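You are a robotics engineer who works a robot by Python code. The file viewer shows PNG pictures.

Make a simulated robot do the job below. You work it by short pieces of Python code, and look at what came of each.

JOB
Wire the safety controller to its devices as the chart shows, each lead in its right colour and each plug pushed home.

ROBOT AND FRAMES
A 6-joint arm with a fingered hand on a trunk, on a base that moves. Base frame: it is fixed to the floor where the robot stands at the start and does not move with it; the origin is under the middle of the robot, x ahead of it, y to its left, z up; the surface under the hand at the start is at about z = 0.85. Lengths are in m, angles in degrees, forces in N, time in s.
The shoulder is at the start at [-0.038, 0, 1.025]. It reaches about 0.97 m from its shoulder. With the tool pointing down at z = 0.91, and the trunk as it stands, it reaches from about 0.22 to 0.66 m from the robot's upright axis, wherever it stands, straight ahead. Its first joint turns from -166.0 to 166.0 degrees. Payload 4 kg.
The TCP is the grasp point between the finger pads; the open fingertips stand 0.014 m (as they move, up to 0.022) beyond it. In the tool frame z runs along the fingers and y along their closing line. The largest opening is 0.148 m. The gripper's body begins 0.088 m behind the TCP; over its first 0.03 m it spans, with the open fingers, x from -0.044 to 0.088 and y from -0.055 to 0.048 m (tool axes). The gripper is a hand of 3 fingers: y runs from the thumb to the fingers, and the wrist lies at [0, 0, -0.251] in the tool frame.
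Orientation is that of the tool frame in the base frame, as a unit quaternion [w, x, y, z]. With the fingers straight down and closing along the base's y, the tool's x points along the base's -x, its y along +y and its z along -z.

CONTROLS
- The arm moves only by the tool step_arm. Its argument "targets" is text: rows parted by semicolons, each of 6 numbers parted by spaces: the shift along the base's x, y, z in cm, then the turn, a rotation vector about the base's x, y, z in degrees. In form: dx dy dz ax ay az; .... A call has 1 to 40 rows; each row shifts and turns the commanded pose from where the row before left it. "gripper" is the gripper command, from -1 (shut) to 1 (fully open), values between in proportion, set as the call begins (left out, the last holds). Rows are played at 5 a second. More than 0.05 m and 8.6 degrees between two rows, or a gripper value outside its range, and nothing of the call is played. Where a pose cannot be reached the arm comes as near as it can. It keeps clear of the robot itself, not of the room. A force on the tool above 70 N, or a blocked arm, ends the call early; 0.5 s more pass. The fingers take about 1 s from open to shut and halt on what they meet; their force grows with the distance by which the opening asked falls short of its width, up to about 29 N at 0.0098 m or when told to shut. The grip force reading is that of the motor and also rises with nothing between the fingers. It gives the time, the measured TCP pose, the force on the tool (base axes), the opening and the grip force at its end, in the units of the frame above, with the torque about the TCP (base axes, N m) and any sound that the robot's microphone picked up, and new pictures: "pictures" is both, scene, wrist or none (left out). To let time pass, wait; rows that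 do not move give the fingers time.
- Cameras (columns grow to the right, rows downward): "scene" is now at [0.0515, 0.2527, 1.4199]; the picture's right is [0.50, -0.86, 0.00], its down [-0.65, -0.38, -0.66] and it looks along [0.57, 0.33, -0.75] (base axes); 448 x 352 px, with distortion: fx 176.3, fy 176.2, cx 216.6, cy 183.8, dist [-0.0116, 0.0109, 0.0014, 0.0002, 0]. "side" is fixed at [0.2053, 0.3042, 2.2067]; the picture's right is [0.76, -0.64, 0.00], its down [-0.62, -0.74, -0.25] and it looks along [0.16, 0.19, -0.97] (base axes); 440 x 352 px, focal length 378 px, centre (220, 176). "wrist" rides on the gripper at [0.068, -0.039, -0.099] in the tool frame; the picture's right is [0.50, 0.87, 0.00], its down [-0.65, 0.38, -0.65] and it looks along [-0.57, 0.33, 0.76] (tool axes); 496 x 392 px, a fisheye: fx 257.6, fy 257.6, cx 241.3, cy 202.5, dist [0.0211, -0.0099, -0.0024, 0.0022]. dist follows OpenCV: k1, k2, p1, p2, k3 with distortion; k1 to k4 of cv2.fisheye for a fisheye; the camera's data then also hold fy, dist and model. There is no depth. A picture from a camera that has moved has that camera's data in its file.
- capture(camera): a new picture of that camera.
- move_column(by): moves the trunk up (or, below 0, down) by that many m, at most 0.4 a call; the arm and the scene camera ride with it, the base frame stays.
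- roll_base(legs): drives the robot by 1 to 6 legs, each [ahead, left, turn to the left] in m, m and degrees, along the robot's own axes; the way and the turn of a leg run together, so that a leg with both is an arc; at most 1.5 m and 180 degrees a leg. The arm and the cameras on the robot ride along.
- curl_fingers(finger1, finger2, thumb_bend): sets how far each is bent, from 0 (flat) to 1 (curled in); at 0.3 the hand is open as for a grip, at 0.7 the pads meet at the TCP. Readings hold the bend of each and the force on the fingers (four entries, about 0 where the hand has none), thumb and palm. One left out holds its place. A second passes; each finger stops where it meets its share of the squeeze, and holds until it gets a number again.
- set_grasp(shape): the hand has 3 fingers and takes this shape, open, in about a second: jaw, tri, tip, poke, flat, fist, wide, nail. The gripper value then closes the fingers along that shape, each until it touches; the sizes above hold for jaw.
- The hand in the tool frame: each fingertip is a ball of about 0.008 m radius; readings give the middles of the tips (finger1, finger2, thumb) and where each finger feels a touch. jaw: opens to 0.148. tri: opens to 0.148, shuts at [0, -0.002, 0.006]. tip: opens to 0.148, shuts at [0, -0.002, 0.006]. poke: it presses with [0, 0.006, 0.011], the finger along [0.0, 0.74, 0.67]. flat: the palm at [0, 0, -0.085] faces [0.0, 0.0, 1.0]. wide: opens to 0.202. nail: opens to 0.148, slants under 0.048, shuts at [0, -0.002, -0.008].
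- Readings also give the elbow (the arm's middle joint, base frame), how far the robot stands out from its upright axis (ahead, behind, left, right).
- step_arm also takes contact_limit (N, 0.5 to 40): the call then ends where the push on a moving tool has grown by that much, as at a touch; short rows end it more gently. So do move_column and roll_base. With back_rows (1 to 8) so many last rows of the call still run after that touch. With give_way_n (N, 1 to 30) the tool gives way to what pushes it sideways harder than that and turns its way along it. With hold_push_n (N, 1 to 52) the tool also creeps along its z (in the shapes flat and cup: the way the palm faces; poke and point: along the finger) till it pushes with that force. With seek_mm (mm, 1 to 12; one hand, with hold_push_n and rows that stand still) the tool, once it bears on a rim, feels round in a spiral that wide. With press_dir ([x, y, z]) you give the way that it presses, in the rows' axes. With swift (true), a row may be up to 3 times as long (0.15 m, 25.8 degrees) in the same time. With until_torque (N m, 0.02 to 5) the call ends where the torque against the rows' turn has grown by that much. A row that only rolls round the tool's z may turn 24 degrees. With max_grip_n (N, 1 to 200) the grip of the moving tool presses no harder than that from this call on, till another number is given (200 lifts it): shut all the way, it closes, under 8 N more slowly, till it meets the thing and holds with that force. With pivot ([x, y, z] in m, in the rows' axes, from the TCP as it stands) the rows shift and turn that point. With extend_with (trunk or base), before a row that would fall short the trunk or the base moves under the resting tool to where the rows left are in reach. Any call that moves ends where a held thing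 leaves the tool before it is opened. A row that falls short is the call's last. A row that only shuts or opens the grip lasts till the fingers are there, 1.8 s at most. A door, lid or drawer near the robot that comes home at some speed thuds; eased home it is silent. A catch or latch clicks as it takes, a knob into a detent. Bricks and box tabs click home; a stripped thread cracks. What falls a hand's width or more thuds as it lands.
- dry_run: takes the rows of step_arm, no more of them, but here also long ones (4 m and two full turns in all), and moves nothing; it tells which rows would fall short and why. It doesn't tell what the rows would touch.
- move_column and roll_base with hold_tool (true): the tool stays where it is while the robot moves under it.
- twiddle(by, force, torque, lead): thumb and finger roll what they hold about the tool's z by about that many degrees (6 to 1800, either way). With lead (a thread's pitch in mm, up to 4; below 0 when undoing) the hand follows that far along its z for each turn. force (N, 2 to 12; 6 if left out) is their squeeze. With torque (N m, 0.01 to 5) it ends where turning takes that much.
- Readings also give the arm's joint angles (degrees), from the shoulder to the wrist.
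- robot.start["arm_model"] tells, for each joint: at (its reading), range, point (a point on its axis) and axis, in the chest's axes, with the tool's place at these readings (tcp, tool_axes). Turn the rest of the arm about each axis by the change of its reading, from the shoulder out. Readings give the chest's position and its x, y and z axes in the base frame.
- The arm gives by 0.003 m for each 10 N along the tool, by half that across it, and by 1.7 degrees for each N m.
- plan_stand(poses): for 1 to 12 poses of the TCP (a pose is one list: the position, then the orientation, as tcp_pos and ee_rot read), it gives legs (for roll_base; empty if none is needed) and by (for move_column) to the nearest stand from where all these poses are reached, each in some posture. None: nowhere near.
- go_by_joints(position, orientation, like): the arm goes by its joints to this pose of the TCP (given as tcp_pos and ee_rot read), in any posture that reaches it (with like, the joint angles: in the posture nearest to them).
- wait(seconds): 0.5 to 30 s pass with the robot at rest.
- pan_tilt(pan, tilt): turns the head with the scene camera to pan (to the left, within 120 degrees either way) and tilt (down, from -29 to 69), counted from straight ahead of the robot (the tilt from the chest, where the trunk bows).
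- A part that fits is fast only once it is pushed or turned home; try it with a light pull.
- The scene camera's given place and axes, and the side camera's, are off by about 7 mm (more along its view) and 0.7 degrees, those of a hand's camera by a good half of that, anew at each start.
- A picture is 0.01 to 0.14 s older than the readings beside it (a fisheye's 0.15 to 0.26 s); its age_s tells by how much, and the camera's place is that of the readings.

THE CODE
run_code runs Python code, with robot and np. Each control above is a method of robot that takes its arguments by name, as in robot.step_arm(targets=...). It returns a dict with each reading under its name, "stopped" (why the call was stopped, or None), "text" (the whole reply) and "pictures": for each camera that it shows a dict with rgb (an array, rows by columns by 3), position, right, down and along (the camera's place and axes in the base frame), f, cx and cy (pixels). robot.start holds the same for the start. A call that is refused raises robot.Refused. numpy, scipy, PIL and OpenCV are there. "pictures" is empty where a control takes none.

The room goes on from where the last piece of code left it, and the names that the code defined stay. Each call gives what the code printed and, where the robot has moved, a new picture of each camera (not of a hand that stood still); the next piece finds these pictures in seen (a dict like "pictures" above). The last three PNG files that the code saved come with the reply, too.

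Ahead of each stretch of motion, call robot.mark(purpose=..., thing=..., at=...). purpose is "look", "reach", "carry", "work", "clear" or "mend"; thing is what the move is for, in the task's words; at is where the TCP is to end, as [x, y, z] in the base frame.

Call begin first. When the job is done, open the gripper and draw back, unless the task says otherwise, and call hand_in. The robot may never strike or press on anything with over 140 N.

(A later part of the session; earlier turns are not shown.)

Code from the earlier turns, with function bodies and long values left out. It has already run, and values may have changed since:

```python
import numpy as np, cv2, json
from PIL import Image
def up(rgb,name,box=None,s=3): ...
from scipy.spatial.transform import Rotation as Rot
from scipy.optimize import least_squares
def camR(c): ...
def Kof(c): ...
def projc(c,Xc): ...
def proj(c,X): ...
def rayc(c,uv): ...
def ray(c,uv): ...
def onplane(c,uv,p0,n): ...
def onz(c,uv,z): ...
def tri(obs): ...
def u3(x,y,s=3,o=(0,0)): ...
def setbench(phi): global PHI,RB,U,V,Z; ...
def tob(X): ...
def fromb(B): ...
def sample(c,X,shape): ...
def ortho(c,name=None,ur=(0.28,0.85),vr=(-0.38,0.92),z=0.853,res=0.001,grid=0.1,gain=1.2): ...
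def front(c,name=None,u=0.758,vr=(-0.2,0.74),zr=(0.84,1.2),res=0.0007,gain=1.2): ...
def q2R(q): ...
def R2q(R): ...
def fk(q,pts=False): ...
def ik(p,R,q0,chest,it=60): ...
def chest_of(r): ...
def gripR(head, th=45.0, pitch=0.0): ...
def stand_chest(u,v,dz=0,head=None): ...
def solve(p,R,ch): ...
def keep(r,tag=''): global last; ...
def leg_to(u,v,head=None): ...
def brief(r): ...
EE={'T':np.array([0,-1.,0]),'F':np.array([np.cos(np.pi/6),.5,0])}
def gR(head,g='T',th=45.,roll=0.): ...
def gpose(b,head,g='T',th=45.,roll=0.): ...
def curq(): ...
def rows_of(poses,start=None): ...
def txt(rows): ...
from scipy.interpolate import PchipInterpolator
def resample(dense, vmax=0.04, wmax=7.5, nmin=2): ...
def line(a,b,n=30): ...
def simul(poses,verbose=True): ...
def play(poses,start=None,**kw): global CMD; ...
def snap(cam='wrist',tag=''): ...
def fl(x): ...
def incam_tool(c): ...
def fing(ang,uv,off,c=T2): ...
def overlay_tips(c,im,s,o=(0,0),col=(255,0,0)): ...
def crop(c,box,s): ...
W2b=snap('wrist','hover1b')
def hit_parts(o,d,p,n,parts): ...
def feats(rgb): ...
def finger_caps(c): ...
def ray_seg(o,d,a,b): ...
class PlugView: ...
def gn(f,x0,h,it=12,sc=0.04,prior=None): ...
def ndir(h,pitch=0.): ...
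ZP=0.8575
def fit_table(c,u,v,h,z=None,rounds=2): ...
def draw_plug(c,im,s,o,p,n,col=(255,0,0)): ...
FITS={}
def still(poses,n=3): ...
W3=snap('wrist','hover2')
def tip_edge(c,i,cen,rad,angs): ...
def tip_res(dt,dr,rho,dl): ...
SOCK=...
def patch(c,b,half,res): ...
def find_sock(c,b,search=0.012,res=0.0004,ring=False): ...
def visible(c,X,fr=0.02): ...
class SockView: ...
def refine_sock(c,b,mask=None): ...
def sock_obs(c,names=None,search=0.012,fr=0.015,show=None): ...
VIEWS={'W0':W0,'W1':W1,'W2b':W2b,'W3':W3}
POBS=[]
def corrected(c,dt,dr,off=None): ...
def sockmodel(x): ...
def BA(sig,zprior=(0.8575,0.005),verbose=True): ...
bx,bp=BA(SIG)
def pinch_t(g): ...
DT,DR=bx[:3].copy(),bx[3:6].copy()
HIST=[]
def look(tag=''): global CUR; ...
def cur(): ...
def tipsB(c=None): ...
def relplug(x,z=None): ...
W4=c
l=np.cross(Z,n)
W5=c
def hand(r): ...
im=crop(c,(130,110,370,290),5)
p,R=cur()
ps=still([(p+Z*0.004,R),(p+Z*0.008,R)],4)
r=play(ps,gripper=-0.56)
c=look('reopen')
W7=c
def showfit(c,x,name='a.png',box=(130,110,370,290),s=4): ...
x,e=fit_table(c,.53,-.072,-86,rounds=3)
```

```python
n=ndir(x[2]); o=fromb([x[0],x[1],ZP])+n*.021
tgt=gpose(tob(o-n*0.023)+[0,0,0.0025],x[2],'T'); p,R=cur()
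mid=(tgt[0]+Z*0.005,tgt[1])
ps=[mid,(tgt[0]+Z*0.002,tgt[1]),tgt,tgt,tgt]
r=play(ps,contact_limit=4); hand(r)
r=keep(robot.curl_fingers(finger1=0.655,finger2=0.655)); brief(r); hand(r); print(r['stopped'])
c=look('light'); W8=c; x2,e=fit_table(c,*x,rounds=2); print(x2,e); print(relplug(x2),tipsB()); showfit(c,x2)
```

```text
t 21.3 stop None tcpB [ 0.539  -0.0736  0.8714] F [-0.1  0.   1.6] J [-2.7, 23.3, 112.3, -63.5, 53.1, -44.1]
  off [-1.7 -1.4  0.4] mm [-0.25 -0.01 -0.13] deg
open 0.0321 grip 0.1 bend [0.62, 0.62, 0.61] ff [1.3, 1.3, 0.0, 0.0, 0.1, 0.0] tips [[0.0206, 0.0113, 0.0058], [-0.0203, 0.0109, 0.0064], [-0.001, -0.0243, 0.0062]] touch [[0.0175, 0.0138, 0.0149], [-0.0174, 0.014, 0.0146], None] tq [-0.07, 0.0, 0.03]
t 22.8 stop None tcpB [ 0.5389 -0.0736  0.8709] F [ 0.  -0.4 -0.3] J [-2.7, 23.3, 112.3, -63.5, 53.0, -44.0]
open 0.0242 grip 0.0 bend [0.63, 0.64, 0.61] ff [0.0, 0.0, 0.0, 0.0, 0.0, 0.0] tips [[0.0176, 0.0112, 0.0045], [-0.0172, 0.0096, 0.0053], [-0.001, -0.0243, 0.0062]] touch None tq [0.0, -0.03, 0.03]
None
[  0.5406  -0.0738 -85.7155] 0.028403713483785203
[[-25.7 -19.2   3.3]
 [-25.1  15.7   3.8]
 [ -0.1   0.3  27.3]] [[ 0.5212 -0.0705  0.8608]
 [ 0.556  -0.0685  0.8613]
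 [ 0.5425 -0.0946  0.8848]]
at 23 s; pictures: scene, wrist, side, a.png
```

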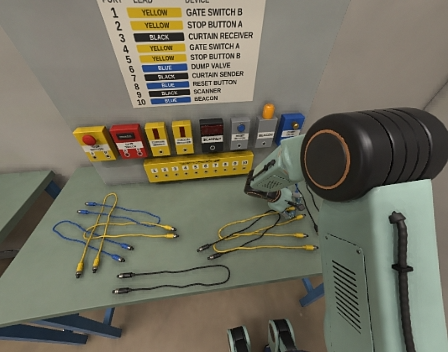

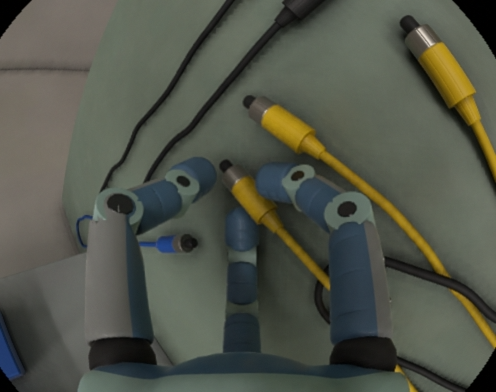

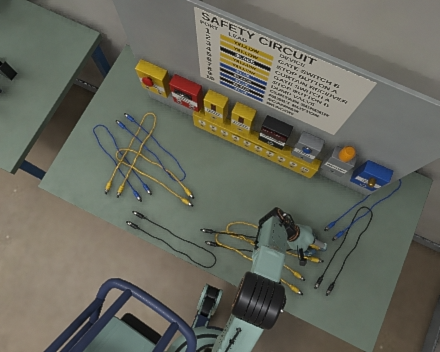

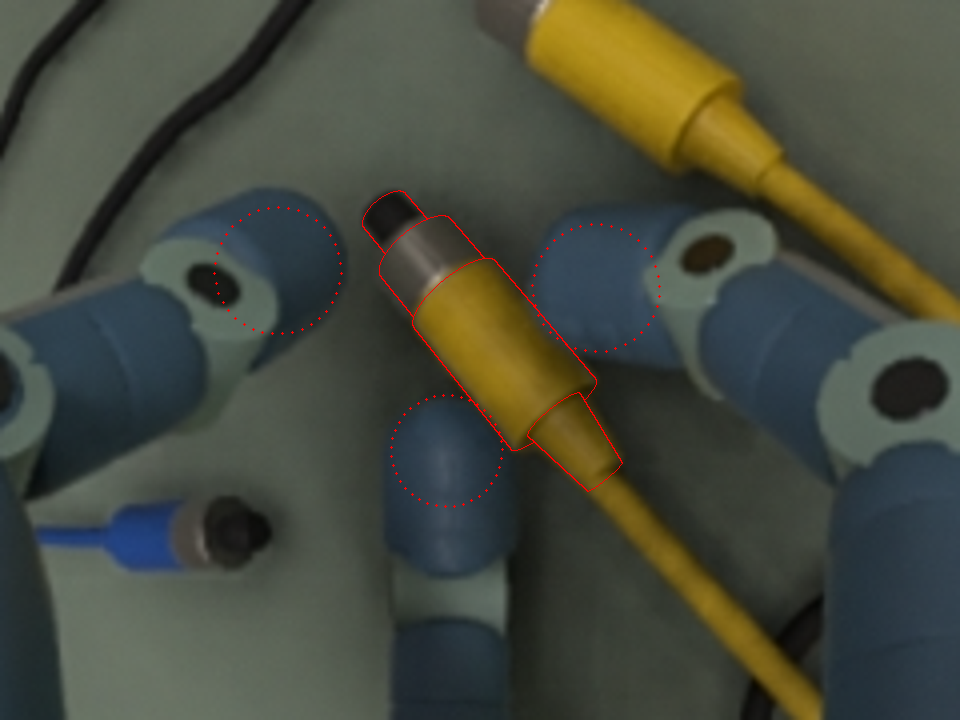

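```python
p,R=cur(); l=np.cross(Z,n)
t1=(p-Z*0.004+l*0.0015,R)
r=play([(p-Z*0.002+l*0.001,R),t1,t1,t1]); hand(r)
r=keep(robot.curl_fingers(finger1=0.69,finger2=0.69)); brief(r); hand(r); print(r['stopped'])
r=keep(robot.wait(seconds=0.5)); brief(r); hand(r)
c=look('light2'); W9=c; x2,e=fit_table(c,*x2,rounds=2); print(x2,e); print(relplug(x2),tipsB()); showfit(c,x2)
```

```text
t 24.6 stop None tcpB [ 0.5405 -0.0719  0.8678] F [-1.6 -0.5  8.4] J [-2.7, 23.7, 112.0, -63.7, 53.0, -43.7]
  off [-0.2  1.2 -0.1] mm [-0.09 -0.16  0.16] deg
open 0.0202 grip 4.8 bend [0.65, 0.66, 0.61] ff [4.4, 4.2, 0.1, 0.1, 0.0, 0.1] tips [[0.015, 0.0071, 0.0059], [-0.0141, 0.0079, 0.0065], [-0.001, -0.0243, 0.0062]] touch [[0.0123, 0.0117, 0.0135], [-0.0109, 0.0111, 0.0131], None] tq [-0.06, 0.02, 0.02]
t 25.4 stop None tcpB [ 0.5406 -0.0721  0.8686] F [-0.2  1.2  6. ] J [-2.8, 23.8, 112.0, -63.7, 53.1, -43.7]
open 0.0155 grip 12.4 bend [0.66, 0.66, 0.62] ff [12.9, 11.5, 0.1, 0.0, 0.0, 0.0] tips [[0.013, 0.0033, 0.009], [-0.0112, 0.0031, 0.0087], [-0.001, -0.0243, 0.0062]] touch [[0.0082, 0.0049, 0.013], [-0.0069, 0.0049, 0.0111], None] tq [-0.01, 0.0, 0.0]
None
t 26.1 stop None tcpB [ 0.5405 -0.0722  0.8686] F [-0.3  1.5  6.6] J [-2.8, 23.8, 112.0, -63.7, 53.1, -43.7]
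open 0.0155 grip 12.5 bend [0.66, 0.66, 0.62] ff [13.0, 11.6, 0.1, 0.0, 0.1, 0.0] tips [[0.013, 0.0033, 0.009], [-0.0112, 0.0031, 0.0087], [-0.001, -0.0243, 0.0062]] touch [[0.0085, 0.0055, 0.0115], [-0.0073, 0.0052, 0.0114], None] tq [-0.02, -0.01, -0.03]
[  0.5429  -0.0769 -83.0201] 0.024364326213626112
[[-23.3 -13.5   1.9]
 [-23.   10.7   2.2]
 [ -5.7   0.3  23.5]] [[ 0.5292 -0.0762  0.8594]
 [ 0.5532 -0.0736  0.8597]
 [ 0.545  -0.092   0.881 ]]
at 26 s; pictures: scene, wrist, side, a.png
```

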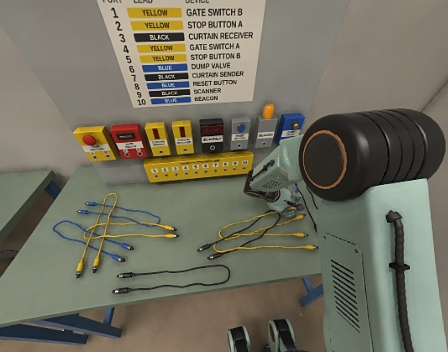

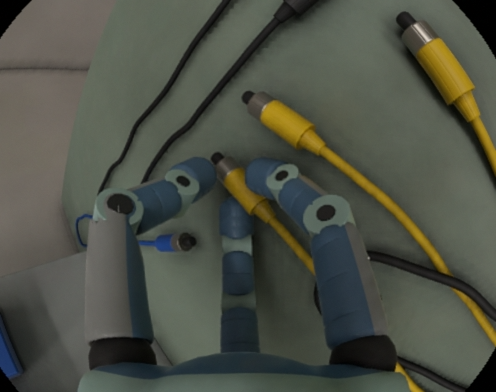

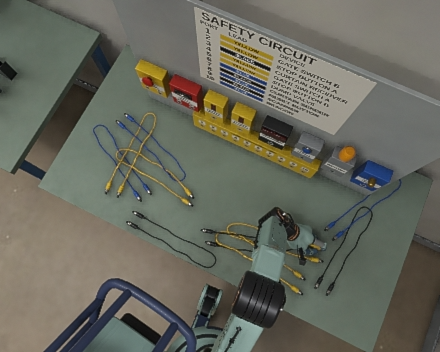

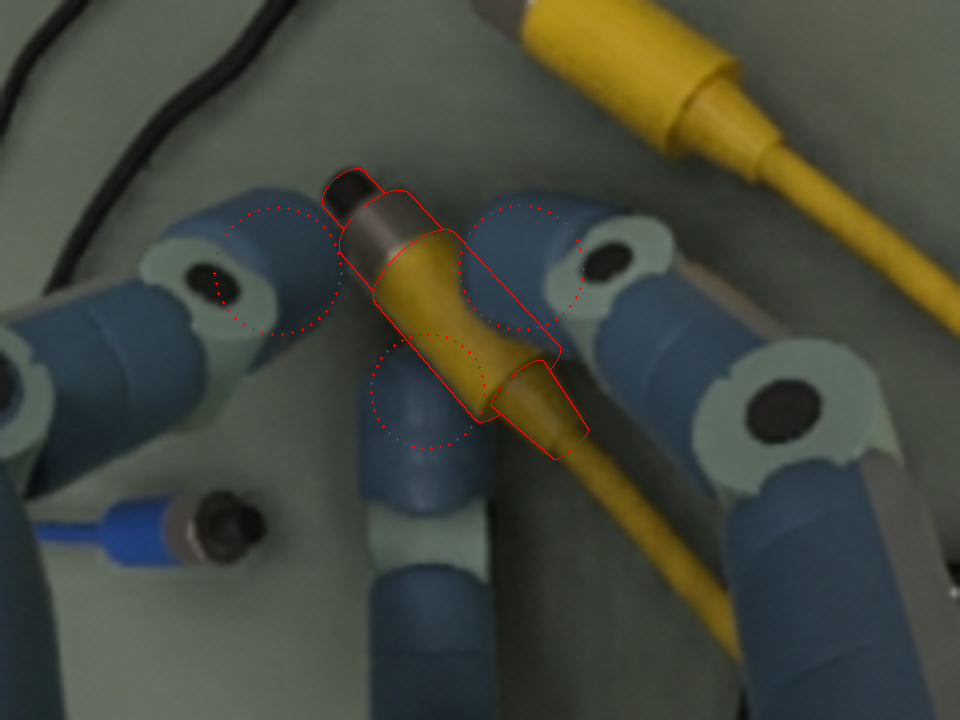

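```python
p,R=cur(); x9=x2.copy()
Pw=fromb([x9[0],x9[1],ZP])+ndir(x9[2])*.021; P_t9=R.T@(Pw-p); N_t9=R.T@ndir(x9[2]); print('in hand on the table',P_t9,N_t9)
robot.mark(purpose="carry",thing="yellow lead's plug for port 4",at=fl(fromb([.73,.335,.925])))
ps=still([(p+Z*d,R) for d in(0.004,0.012,0.024,0.038,0.048)],4)
r=play(ps); hand(r)
c=look('lift'); W10=c
im=crop(c,(130,110,370,290),5); overlay_tips(c,im,5,(130,110)); draw_plug(c,im,5,(130,110),c['tcp']+c['R']@P_t9,c['R']@N_t9); Image.fromarray(im).save('a.png')
```

```text
in hand on the table [-0.0009 -0.0116  0.0268] [-0.0151 -0.7025  0.7115]
t 28.0 stop None tcpB [ 0.5396 -0.0732  0.9139] F [ 0.4  0.  -0.7] J [-2.6, 18.5, 111.3, -59.9, 55.8, -50.3]
  off [-2.1 -2.4 -2.2] mm [ 0.12 -0.09  0.06] deg
open 0.0182 grip 10.3 bend [0.65, 0.65, 0.62] ff [10.3, 9.8, 0.0, 0.0, 0.0, 0.1] tips [[0.0128, 0.0069, 0.0096], [-0.0118, 0.0055, 0.0102], [-0.001, -0.0243, 0.0062]] touch [[0.0086, 0.0064, 0.011], [-0.0058, 0.0066, 0.0117], None] tq [-0.01, 0.0, 0.03]
at 28 s; pictures: scene, wrist, side, a.png
```

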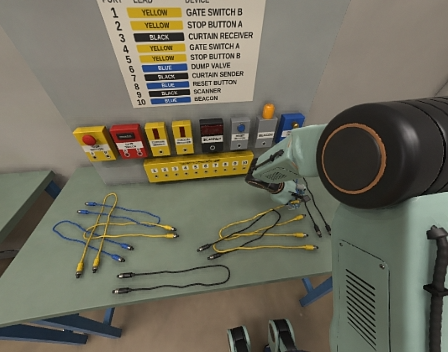

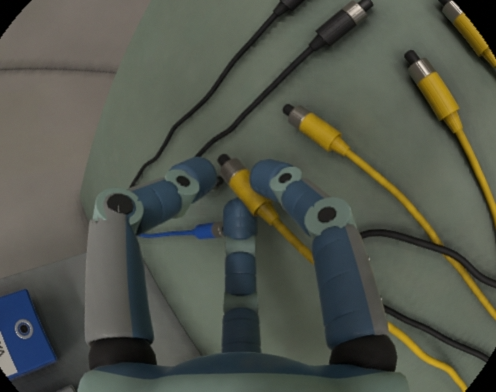

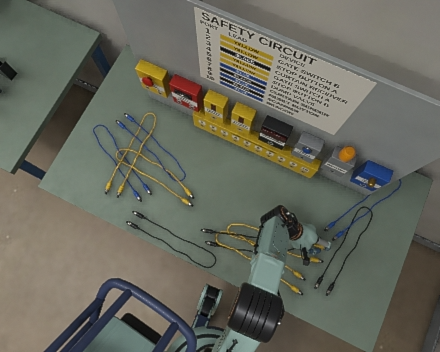

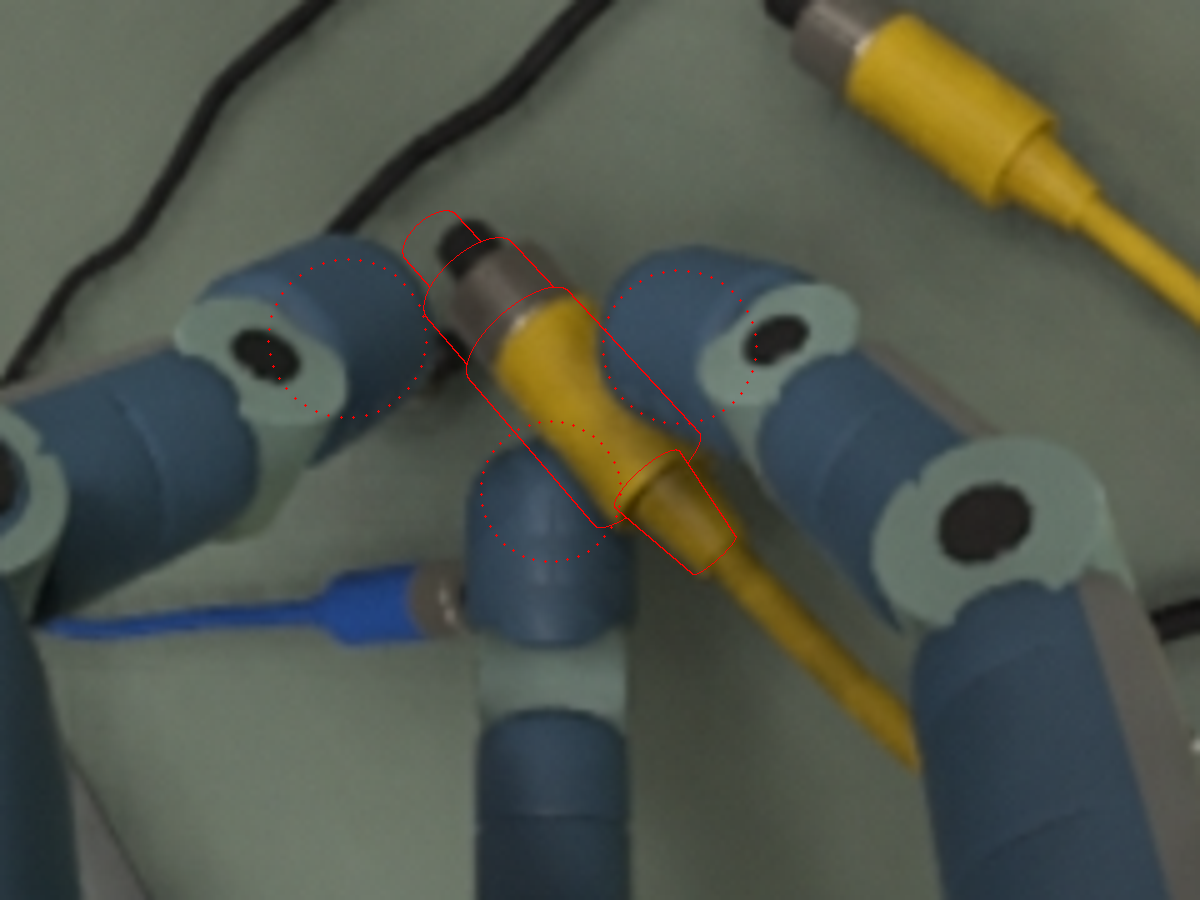

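```python
# refine the plug's sizes on close views of plugs on the bench
views=[]
for c_,x_ in((W4,(0.5411,-0.0705,-86.3)),(W7,(0.5407,-0.0722,-83.7)),(W4,(0.5015,-0.0864,-77.5)),(W10,(0.5015,-0.0864,-77.5)),(corrected(W3,DT,DR),(0.4208,-0.0485,-104.4))):
    x_,e=fit_table(c_,*x_); pv=PlugView(c_,fromb([x_[0],x_[1],ZP])+ndir(x_[2])*.021,ndir(x_[2]),margin=.004); views.append((pv,x_))
    def f5(y): n_=ndir(y[2],y[4]); return pv.res(fromb([y[0],y[1],y[3]])+n_*.021,n_)
    y,e=gn(f5,[*x_,ZP,0],[2e-4,2e-4,.7,6e-4,1.5],it=25); print(x_,y,e)
def mk(d): return [(0,d[0],d[1],d[1]),(-d[2],0,d[3],d[3]),(-d[4],-d[2],d[5],d[5]),(-d[6],-d[4],d[7],d[8])]
def fa(y): return np.concatenate([pv.res(fromb([*y[9+3*i:11+3*i],ZP])+ndir(y[11+3*i])*.021,ndir(y[11+3*i]),mk(y)) for i,(pv,_) in enumerate(views)])
y,e=gn(fa,np.r_[.008,.004,.0095,.0066,.032,.0075,.043,.003,.0046,np.concatenate([v[1] for v in views])],[2e-4]*9+[2e-4,2e-4,.7]*len(views),it=8); print(y[:9]*1000,e)
```

```text
[  0.5411  -0.0705 -86.3   ] [  0.541   -0.0704 -85.1465   0.8576  -1.9942] 0.026298584190943646
[  0.5407  -0.0722 -83.6811] [  0.5411  -0.0725 -82.9636   0.8569  -1.6087] 0.026960000256256875
[  0.5015  -0.0863 -77.4225] [  0.5023  -0.0877 -77.7809   0.8547   1.8624] 0.026813752580538412
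[  0.4995  -0.0862 -77.732 ] [  0.4999  -0.0868 -77.6831   0.8557  -0.1435] 0.02327420016775832
[   0.4208   -0.0485 -104.2802] [   0.4215   -0.0482 -104.6378    0.8594   -2.2574] 0.03639365920468999
[ 7.1047  3.3703 10.3223  6.2809 33.3549  7.0688 44.0186  3.035   4.9479] 0.026581767566862372
at 28 s; pictures: none, as the robot has not moved
```

```python
PARTS=[(0,0.0072,0.0035,0.0035),(-0.0102,0,0.0063,0.0063),(-0.0332,-0.0102,0.0071,0.0071),(-0.044,-0.0332,0.003,0.0049)]; ZP=0.857
def gframe(g):
    e=EE[g]; z=np.array([0,0,1.]); n=(e+z)/np.sqrt(2); up_=(e-z)/np.sqrt(2); return np.c_[n,np.cross(up_,n),up_]   # nose, left, up in the tool frame
PAIR={'T':(0,1),'F':(1,2)}
def hdir(yaw,pitch): a,b=np.radians([yaw,pitch]); return np.array([np.cos(a)*np.cos(b),np.sin(a)*np.cos(b),np.sin(b)])
def fit_hand(c,g,y0=None,prior=None,k=0.25,fr=0.0105,margin=0.004):
    # y: the nut's front in the grip frame (3), yaw, pitch
    G=gframe(g); mid=G.T@c['tips'][list(PAIR[g])].mean(0)
    y=np.r_[mid+[.023,0,-.002],0,0] if y0 is None else np.array(y0,float)
    pose=lambda y:(c['tcp']+c['R']@G@y[:3],c['R']@G@hdir(y[3],y[4]))
    def pri(y):
        d=hdir(y[3],y[4]); at=y[:3]+d*(mid[0]-y[0])/d[0]-mid
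        r=[at[1]/0.0012,(at[2]+0.0015)/0.0015]
        r+=[y[3]/6,y[4]/8] if prior is None else [(y[3]-prior[0])/prior[1],(y[4]-prior[2])/prior[3]]
        return np.repeat(np.array(r)*k/5,25)
    for it in range(2):
        pv=PlugView(c,*pose(y),margin=margin+0.003*(it==0),fr=fr)
        y,e=gn(lambda y:np.r_[pv.res(*pose(y)),pri(y)],y,[2e-4,2e-4,3e-4,.7,1.],it=20)
    d=hdir(y[3],y[4]); at=y[:3]+d*(mid[0]-y[0])/d[0]-mid
    print('  in hand: nut',(y[:3]*1e3).round(1),'yaw,pitch',y[3:].round(1),'ahead of tips %.1f'%((y[0]-mid[0])*1e3),'axis off tips',(at[1:]*1e3).round(1),'tip',((y[:3]+d*.0072)*1e3).round(1),'e %.3f'%e)
    return y
def hand_pose(y,g,pose=None):
    p,R=pose or cur(); G=gframe(g); return p+R@G@y[:3],R@G@hdir(y[3],y[4])
def showhand(c,y,g,name='a.png',box=(130,90,350,270),s=4,socks=()):
    im=crop(c,box,s); overlay_tips(c,im,s,box[:2]); draw_plug(c,im,s,box[:2],*hand_pose(y,g,(c['tcp'],c['R'])))
    an=np.linspace(0,6.283,30)
    for b in socks:
        for p in proj(c,fromb(b+0.0038*np.c_[0*an,np.cos(an),np.sin(an)])): cv2.circle(im,(int((p[0]-box[0]+.5)*s),int((p[1]-box[1]+.5)*s)),1,(0,255,0),-1)
    Image.fromarray(im).save(name)
y9=fit_hand(W9,'T',k=0.05); y=fit_hand(W10,'T',k=0.05); y=fit_hand(W10,'T',y,k=0.15); showhand(W10,y,'T')
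def pose_for(y,g,nut_b,head=0.,pitch=0.):
    # tool pose that puts the held plug's nut front at nut_b (bench frame), pointing along head/pitch
    G=gframe(g); d=hdir(y[3],y[4]); l_=np.cross([0,0,1.],d); l_/=np.linalg.norm(l_); A=G@np.c_[d,l_,np.cross(d,l_)]
    n=ndir(head,pitch); l2=np.cross(Z,n); l2/=np.linalg.norm(l2); R=np.c_[n,l2,np.cross(n,l2)]@A.T
    return fromb(nut_b)-R@G@y[:3],R
def head_of(R,g): n=tob(R@gframe(g)[:,0]); return np.degrees(np.arctan2(n[1],n[0]))
def curve(start,end,g,vias,dh=None,n=80,turn=(0,1)):
    # smooth path of the TCP through via points (bench frame) while the hand turns about the upright by dh
    pts=np.array([tob(start[0])]+[np.array(v,float) for v in vias]+[tob(end[0])]); s=np.r_[0,np.cumsum(np.linalg.norm(np.diff(pts,axis=0),axis=1)+1e-6)]; s/=s[-1]; f=PchipInterpolator(s,pts)
    d0=(head_of(end[1],g)-head_of(start[1],g)+180)%360-180; dh=d0 if dh is None else d0+360*round((dh-d0)/360)
    rest=Rot.from_matrix(start[1].T@Rot.from_euler('z',-dh,degrees=True).as_matrix()@end[1]).as_rotvec(); out=[]
    for t in np.linspace(0,1,n):
        a=np.clip((t-turn[0])/(turn[1]-turn[0]),0,1); out.append((fromb(f(t)),Rot.from_euler('z',dh*a,degrees=True).as_matrix()@start[1]@Rot.from_rotvec(rest*a).as_matrix()))
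    return out
SOCK.update(sockmodel(bx[7:24])); print(SOCK['p4'])
r=keep(robot.curl_fingers(thumb_bend=0.68)); hand(r)
end=pose_for(y,'T',SOCK['p4']+[-0.075,0,0.015]); ps=still(resample(curve(cur(),end,'T',[(0.56,0.02,0.96),(0.61,0.25,0.965)])),3); simul(ps)
r=play(ps); hand(r); c=look('pre1'); W11=c; y=fit_hand(c,'T',y,k=0.15); showhand(c,y,'T','b.png',socks=[SOCK['p4']])
```

```text
in hand: nut [ 28.3   1.3 -11. ] yaw,pitch [ 1. -0.] ahead of tips 24.3 axis off tips [ 1.7 -2.5] tip [ 35.5   1.4 -11. ] e 0.028
  in hand: nut [ 26.1   0.6 -14.3] yaw,pitch [ 1.6 -4.4] ahead of tips 23.4 axis off tips [ 0.5 -1.1] tip [ 33.2   0.8 -14.8] e 0.026
  in hand: nut [ 26.1   0.6 -14.3] yaw,pitch [ 1.6 -4.4] ahead of tips 23.4 axis off tips [ 0.5 -1.1] tip [ 33.2   0.8 -14.8] e 0.026
[0.7554 0.3309 0.9164]
open 0.008 grip 4.2 bend [0.66, 0.63, 0.68] ff [3.8, 3.5, 0.0, 0.0, 0.0, 0.1] tips [[0.0097, 0.0085, 0.0073], [-0.0164, 0.0087, 0.0085], [0.0002, -0.012, 0.0055]] touch [[0.0039, 0.01, 0.0083], [-0.0104, 0.01, 0.0093], None] tq [0.01, -0.03, 0.04]
rows 16 endJ [-33.  20. 108. -95.  30. -65.] margin [130.  94.  29.  69.  59. 107.] min|J6| 30 err 0.0000 wrist umax 0.514
t 32.2 stop None tcpB [0.652  0.3314 0.9449] F [-0.1  0.3 -0.2] J [-33.4, 20.0, 107.5, -94.0, 29.9, -65.3]
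  off [-1.3  0.4  1.2] mm [ 0.08  0.12 -0.14] deg
open 0.0088 grip 3.2 bend [0.66, 0.64, 0.68] ff [3.6, 3.4, 0.0, 0.1, 0.1, 0.1] tips [[0.011, 0.0088, 0.0092], [-0.0152, 0.0087, 0.0081], [0.0002, -0.012, 0.0055]] touch [[0.0044, 0.0106, 0.0085], [-0.0095, 0.0096, 0.0088], None] tq [-0.01, -0.03, -0.02]
  in hand: nut [ 23.3   2.4 -12.2] yaw,pitch [-1.1  4. ] ahead of tips 23.4 axis off tips [ 0.8 -1.5] tip [ 30.5   2.3 -11.7] e 0.026
at 32 s; pictures: scene, wrist, side, a.png, b.png
```

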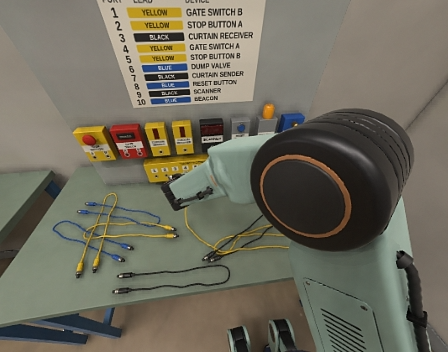

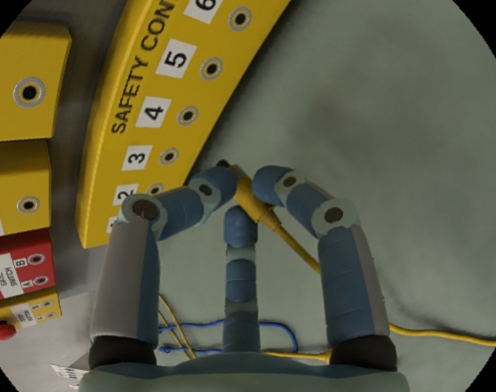

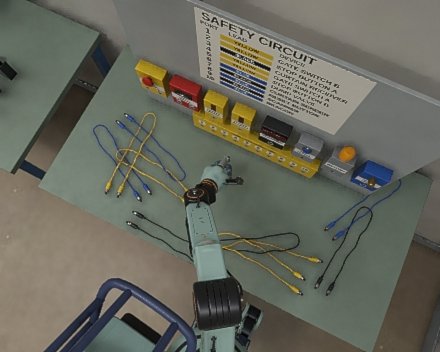

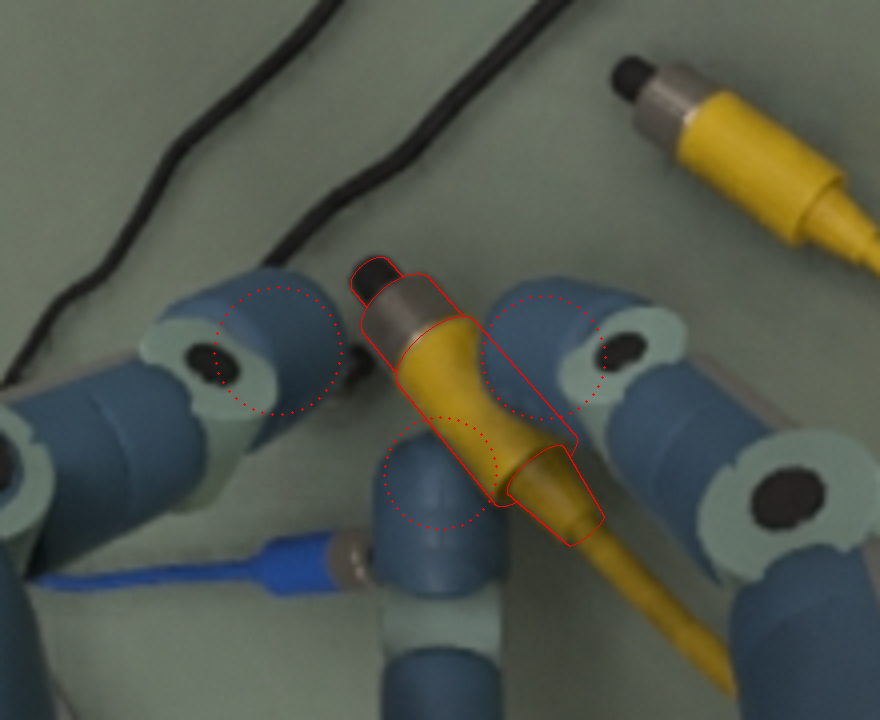

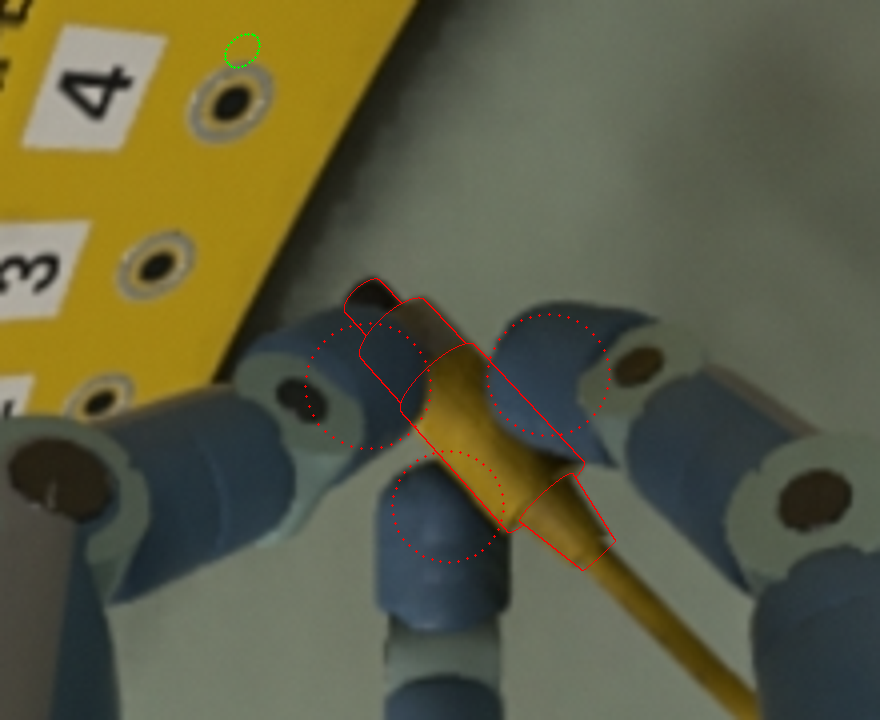

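```python
r=keep(robot.curl_fingers(finger1=0.70,finger2=0.70,thumb_bend=0.68)); hand(r)
r=keep(robot.wait(seconds=0.5)); hand(r)
c=look('pre1b'); W12=c; y=fit_hand(c,'T',y,k=0.15); showhand(c,y,'T','b.png',socks=[SOCK['p4']])
for k in SOCK: SOCK[k]=SOCK[k]+[0,0.008,0]
sh=[]; o=sock_obs(W12,show=sh,fr=0.012); Image.fromarray(sh[0]).save('a.png'); print({k:(v[0].round(4).tolist(),round(v[3],3)) for k,v in o.items()})
```

```text
open 0.0054 grip 4.1 bend [0.66, 0.65, 0.68] ff [3.9, 4.0, 0.0, 0.1, 0.1, 0.0] tips [[0.012, 0.0055, 0.0078], [-0.0137, 0.0045, 0.0089], [0.0008, -0.0107, 0.0059]] touch [[0.0059, 0.0059, 0.01], [-0.0086, 0.0063, 0.0098], None] tq [0.0, -0.02, 0.03]
open 0.0054 grip 3.6 bend [0.66, 0.65, 0.68] ff [3.7, 4.0, 0.0, 0.0, 0.2, 0.0] tips [[0.012, 0.0055, 0.0078], [-0.0137, 0.0045, 0.0089], [0.0008, -0.0107, 0.0059]] touch [[0.0067, 0.0053, 0.0098], [-0.0074, 0.0054, 0.0094], None] tq [0.03, -0.04, -0.01]
  in hand: nut [ 26.6   0.5 -10.4] yaw,pitch [-1.7  2.8] ahead of tips 24.2 axis off tips [ 0.4 -2.1] tip [ 33.7   0.3 -10. ] e 0.028
{'p2': ([0.7565, 0.4295, 0.9136], 0.027), 'p3': ([0.756, 0.386, 0.9134], 0.014), 'p4': ([0.7554, 0.3426, 0.9133], 0.015), 'p5': ([0.7549, 0.2993, 0.9131], 0.015), 'p6': ([0.7543, 0.256, 0.913], 0.016), 'stopA': ([0.7606, 0.674, 1.0371], 0.012), 'stopB': ([0.76, 0.626, 1.0369], 0.012), 'gateA': ([0.7592, 0.5539, 1.0367], 0.016), 'gateB': ([0.7586, 0.5062, 1.0365], 0.018), 'send': ([0.7575, 0.4261, 1.0357], 0.016), 'recv': ([0.7564, 0.3319, 1.0353], 0.019)}
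at 34 s; pictures: scene, wrist, side, b.png, a.png
```

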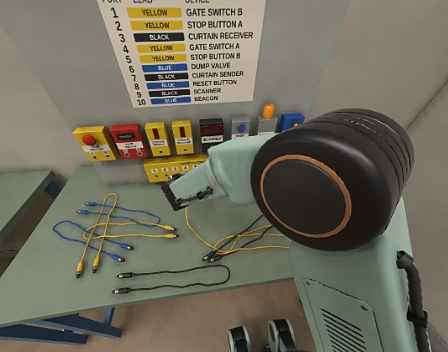

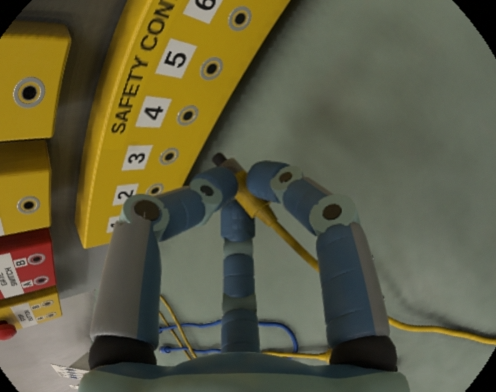

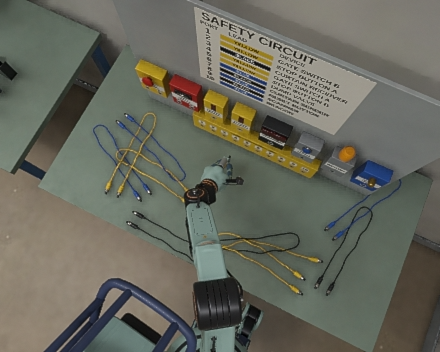

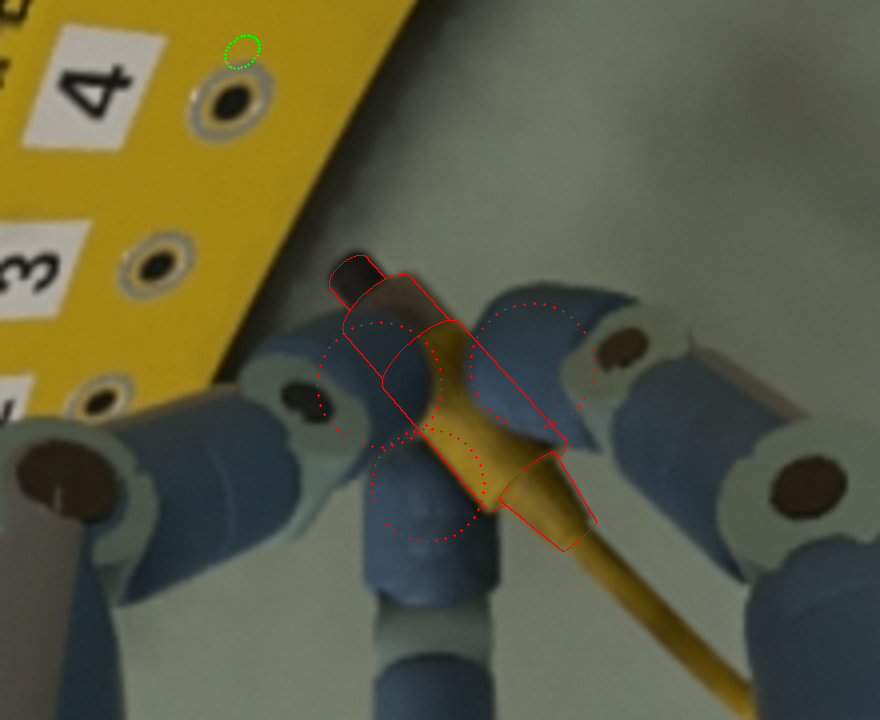

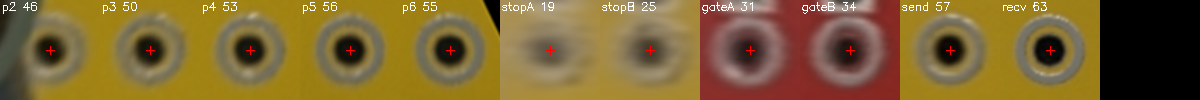

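```python
r=keep(robot.curl_fingers(finger1=0.70,finger2=0.70)); hand(r)
r=keep(robot.wait(seconds=0.5)); hand(r)
c=look('pre1c'); W13=c; y=fit_hand(c,'T',y,k=0.15); showhand(c,y,'T','b.png')
def addview(name,c,so=None,plugs=None):
    raw=c['raw']; VIEWS[name]=raw; raw['so']=so or {}
    for k,x in (plugs or {}).items():
        FITS[(name,k)]=x; m=fromb([x[0],x[1],ZP])
        for o_ in(0.022,-0.012): POBS.append((name,k,o_,proj(c,m+ndir(x[2])*o_)[0]))
addview('W12',W12,{k:v for k,v in o.items() if k not in('p2','stopA','stopB')})
for nm,cc in(('W4',W4),('W5',W5),('W7',W7),('W10',W10)):
    so=sock_obs(cc,['dump']); addview(nm,cc,so,{k:fit_table(cc,*bp[k])[0] for k in('yC2',)+(('bC1',) if nm!='W10' else('kC1',))})
SIG={'W0':[.01,.01,.001,.001,.001,.01],'W1':[.004,.004,.002,.003,.003,.01]}
bx,bp=BA(SIG,zprior=(0.857,0.0007))
```

```text
open 0.003 grip 9.3 bend [0.7, 0.63, 0.68] ff [9.0, 9.8, 0.1, 0.0, 0.1, 0.0] tips [[0.0066, 0.0053, 0.0056], [-0.0185, 0.0059, 0.0089], [-0.0005, -0.0119, 0.006]] touch [[0.0003, 0.0064, 0.0073], [-0.0124, 0.0062, 0.0093], None] tq [0.02, 0.0, -0.01]
open 0.0026 grip 9.2 bend [0.7, 0.63, 0.68] ff [8.9, 10.0, 0.0, 0.0, 0.1, 0.0] tips [[0.0066, 0.0053, 0.0056], [-0.0187, 0.0057, 0.0088], [-0.0005, -0.0119, 0.006]] touch [[0.0004, 0.0058, 0.0087], [-0.0122, 0.0059, 0.0085], None] tq [-0.01, -0.05, 0.0]
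  in hand: nut [ 27.3   5.4 -10.5] yaw,pitch [-1.8 -0.7] ahead of tips 26.1 axis off tips [ 0.1 -1.2] tip [ 34.5   5.1 -10.6] e 0.032
dt [-0.37 -2.46 -7.02] sd [0.5 0.9 0.9] dr deg [ 0.43  0.42 -0.12] sd [0.12 0.09 0.12]
zp 0.8577055773696899 0.0007062681635217661 tip [0.0101 0.0034]
panel [ 0.7544  0.0038  0.9142  1.0378  0.4708  0.0438  0.6733  0.6248  0.5511  0.5037  0.4237  0.329   0.219   0.1084  0.0043 -0.1007  0.0009] 
 sd [0.0012 0.0034 0.001  0.0008 0.002  0.0002]
{'W0': 0.64, 'W1': 0.41, 'W2b': 0.73, 'W3': 1.43, 'W12': 0.39, 'W4': 0.33, 'W5': 0.65, 'W7': 0.42, 'W10': 0.97}
W0 [-0.3 -1.1 -1.3] [0.   0.03 0.23]
W1 [-0.8 -2.8 -0.5] [-0.04  0.12  0.26]
W2b [ 0.7 -0.1 -0.1] [ 0.01 -0.03  0.01]
W3 [-0.6 -0.7 -0.4] [-0.03  0.05  0.05]
W12 [-0.3 -2.4  0.8] [-0.04 -0.01 -0.02]
W4 [-1.   0.6 -0.7] [ 0.01  0.01 -0.02]
W5 [0.2 1.3 0.2] [ 0.02 -0.02  0.01]
W7 [-0.3  0.3 -0.2] [ 0.01 -0.01 -0.01]
W10 [1.  0.3 0.4] [ 0.02 -0.03  0.  ]
at 35 s; pictures: scene, wrist, side, b.png
```

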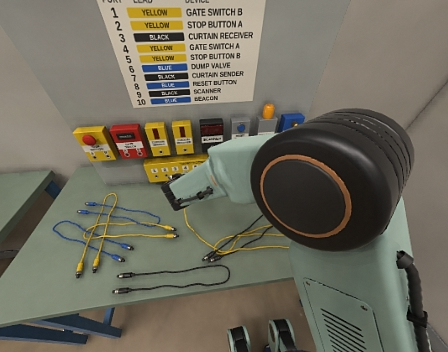

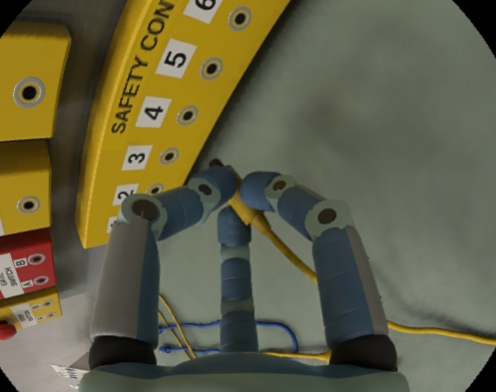

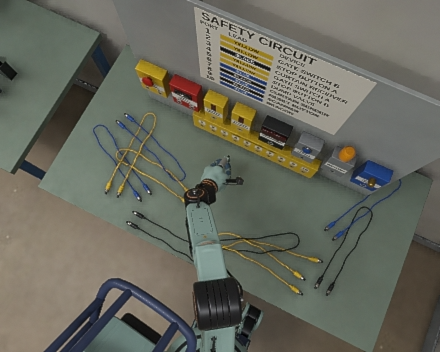

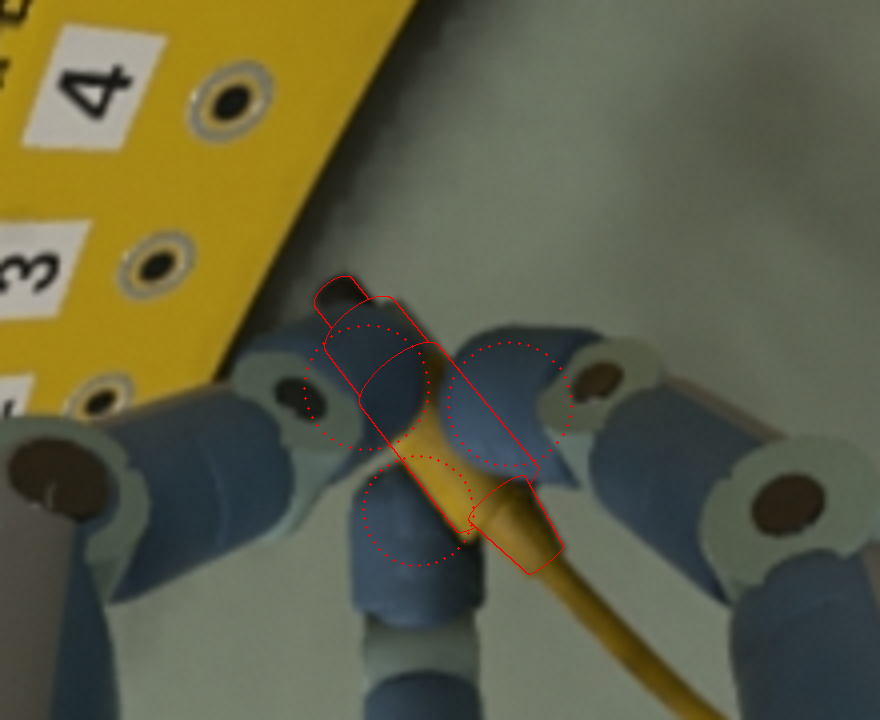

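```python
DT,DR=bx[:3].copy(),bx[3:6].copy(); MODEL=sockmodel(bx[7:24]); SOCK.update(MODEL)
def recal(c): k=corrected(c['raw'],DT,DR); k['raw']=c['raw']; return k
def register(c,names=None,show=None,search=0.012,sig=0.004,skip=(),fr=0.012):
    # shift of the panel model that fits the sockets seen in this picture
    o=sock_obs(c,[k for k in(names or SOCK) if k not in skip],search=search,fr=fr,show=show); o={k:v for k,v in o.items() if v[1]>18 and v[3]<0.025}
    X=np.array([MODEL[k] for k in o]); uv=np.array([v[2] for v in o.values()]); d0=SOCK['p5']-MODEL['p5']
    s=least_squares(lambda d:np.r_[((proj(c,fromb(X+d))-uv)/0.4).ravel(),(d-d0)/sig],d0,x_scale=1e-3,loss='soft_l1'); d=s.x
    for k in SOCK: SOCK[k]=MODEL[k]+d
    print('  panel shift',(d*1e3).round(1),{k:float(np.linalg.norm(e).round(1)) for k,e in zip(o,proj(c,fromb(X+d))-uv)})
    return o
c=recal(W13); o=register(c); y=fit_hand(c,'T',y,k=0.15); print(SOCK['p4'],o['p4'][0])
end=pose_for(y,'T',SOCK['p4']+[-0.0192,0,0]); ps=still(resample(curve(cur(),end,'T',[tob(end[0])+[-0.02,0,0.002]]),vmax=0.02),4); simul(ps)
r=play(ps); hand(r); c=look('pre2'); W14=c; o=register(c); y=fit_hand(c,'T',y,k=0.15); showhand(c,y,'T','b.png',socks=[SOCK['p4']])
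pn,nn=hand_pose(y,'T'); print('tip-socket',((tob(pn+nn*.0072)-SOCK['p4'])*1e3).round(1),tob(nn), o.get('p4'))
```

```text
panel shift [ 0.4  2.6 -0.8] {'p3': 0.0, 'p4': 0.1, 'p5': 0.1, 'p6': 0.2, 'stopA': 0.7, 'stopB': 0.5, 'gateA': 0.2, 'gateB': 0.3, 'send': 0.2, 'recv': 0.1}
  in hand: nut [25.6  3.9 -9.4] yaw,pitch [-4.2  2.7] ahead of tips 24.4 axis off tips [-0.3 -1.6] tip [32.8  3.4 -9.1] e 0.031
[0.755  0.3418 0.9134] [0.7546 0.3416 0.9138]
rows 9 endJ [ -27.   27.   94.  -66.   21. -101.] margin [131.  91.  41.  71.  86.  71.] min|J6| 21 err 0.0000 wrist umax 0.542
t 36.9 stop None tcpB [0.7103 0.3346 0.9249] F [-0.7 -0.1 -0.8] J [-27.1, 26.7, 93.9, -66.9, 20.3, -100.6]
  off [-0.7 -1.5  0.9] mm [ 0.33 -0.34  0.33] deg
open 0.0027 grip 9.5 bend [0.71, 0.63, 0.68] ff [8.9, 10.0, 0.0, 0.0, 0.1, 0.1] tips [[0.0047, 0.0045, 0.0056], [-0.0187, 0.0057, 0.0088], [-0.0005, -0.0119, 0.006]] touch [[0.001, 0.006, 0.0081], [-0.0139, 0.0059, 0.0096], None] tq [0.05, 0.01, 0.02]
  panel shift [-1.7  1.8  0.5] {'p4': 0.4, 'p5': 0.1, 'p6': 0.2, 'send': 0.2}
  in hand: nut [ 19.  -16.7   2.7] yaw,pitch [-5.3 28.9] ahead of tips 17.5 axis off tips [-22.1   1.7] tip [ 25.3 -17.3   6.2] e 0.083
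tip-socket [-16.3 -21.1  15.2] [ 0.8945 -0.0136  0.4468] (array([0.755 , 0.3431, 0.912 ]), 35.53778076171875, array([202.5212, 149.1631]), 0.016516597117714426)
at 37 s; pictures: scene, wrist, side, b.png
```

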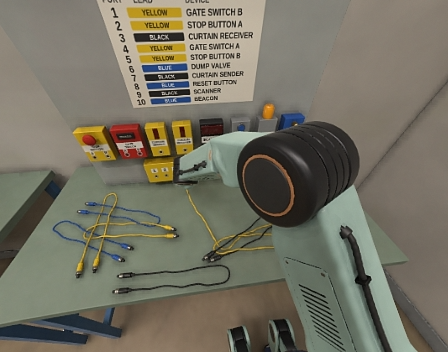

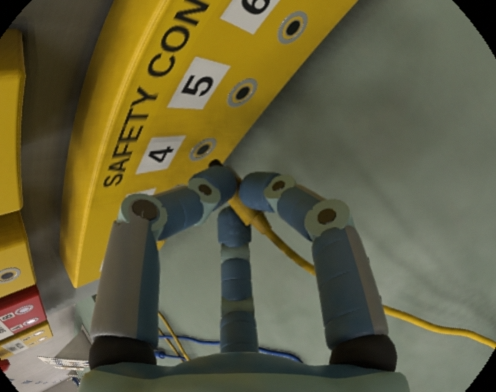

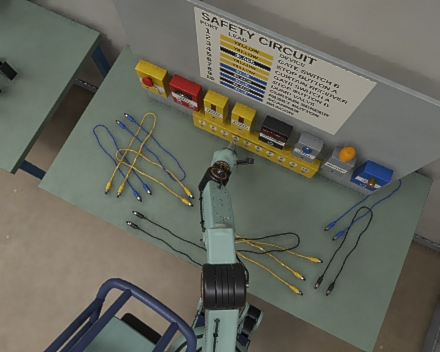

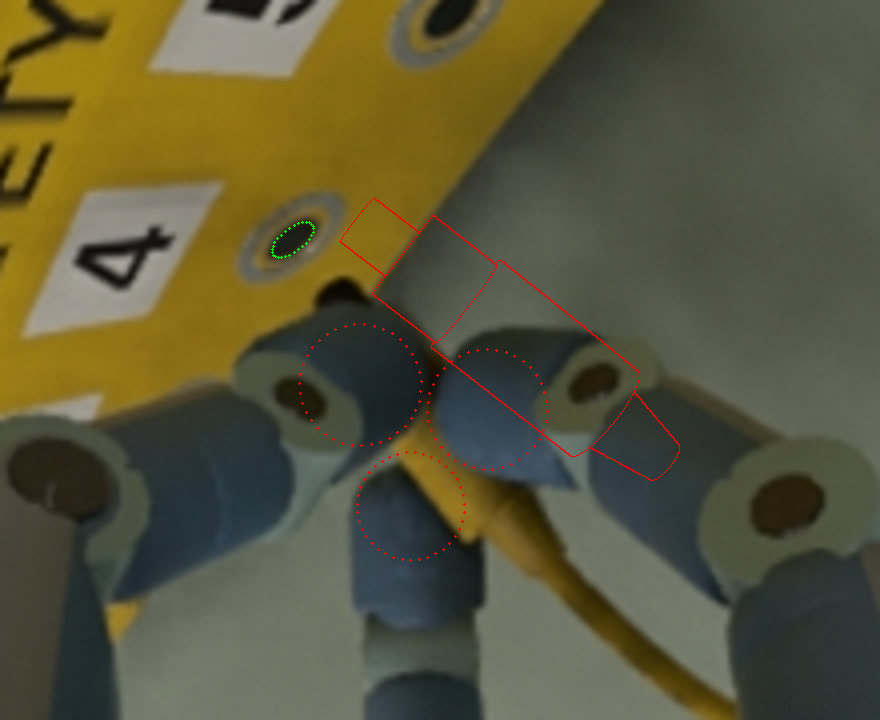

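```python
y=np.array([.0256,.0039,-.0094,-4.2,2.7]); c13=recal(W13)
showhand(c13,y,'T','a.png',box=(180,130,310,250),s=6); showhand(W14,y,'T','b.png',box=(180,130,310,250),s=6,socks=[SOCK['p4']])
Image.fromarray(np.hstack([np.array(Image.open('a.png')),np.array(Image.open('b.png'))])).save('a.png')
import os; os.remove('b.png')
pn,nn=hand_pose(y,'T'); print('tip-socket',((tob(pn+nn*.0072)-SOCK['p4'])*1e3).round(1),tob(nn))
```

```text
tip-socket [-11.    0.2  -0.2] [1.     0.0058 0.0061]
at 37 s; pictures: a.png
```

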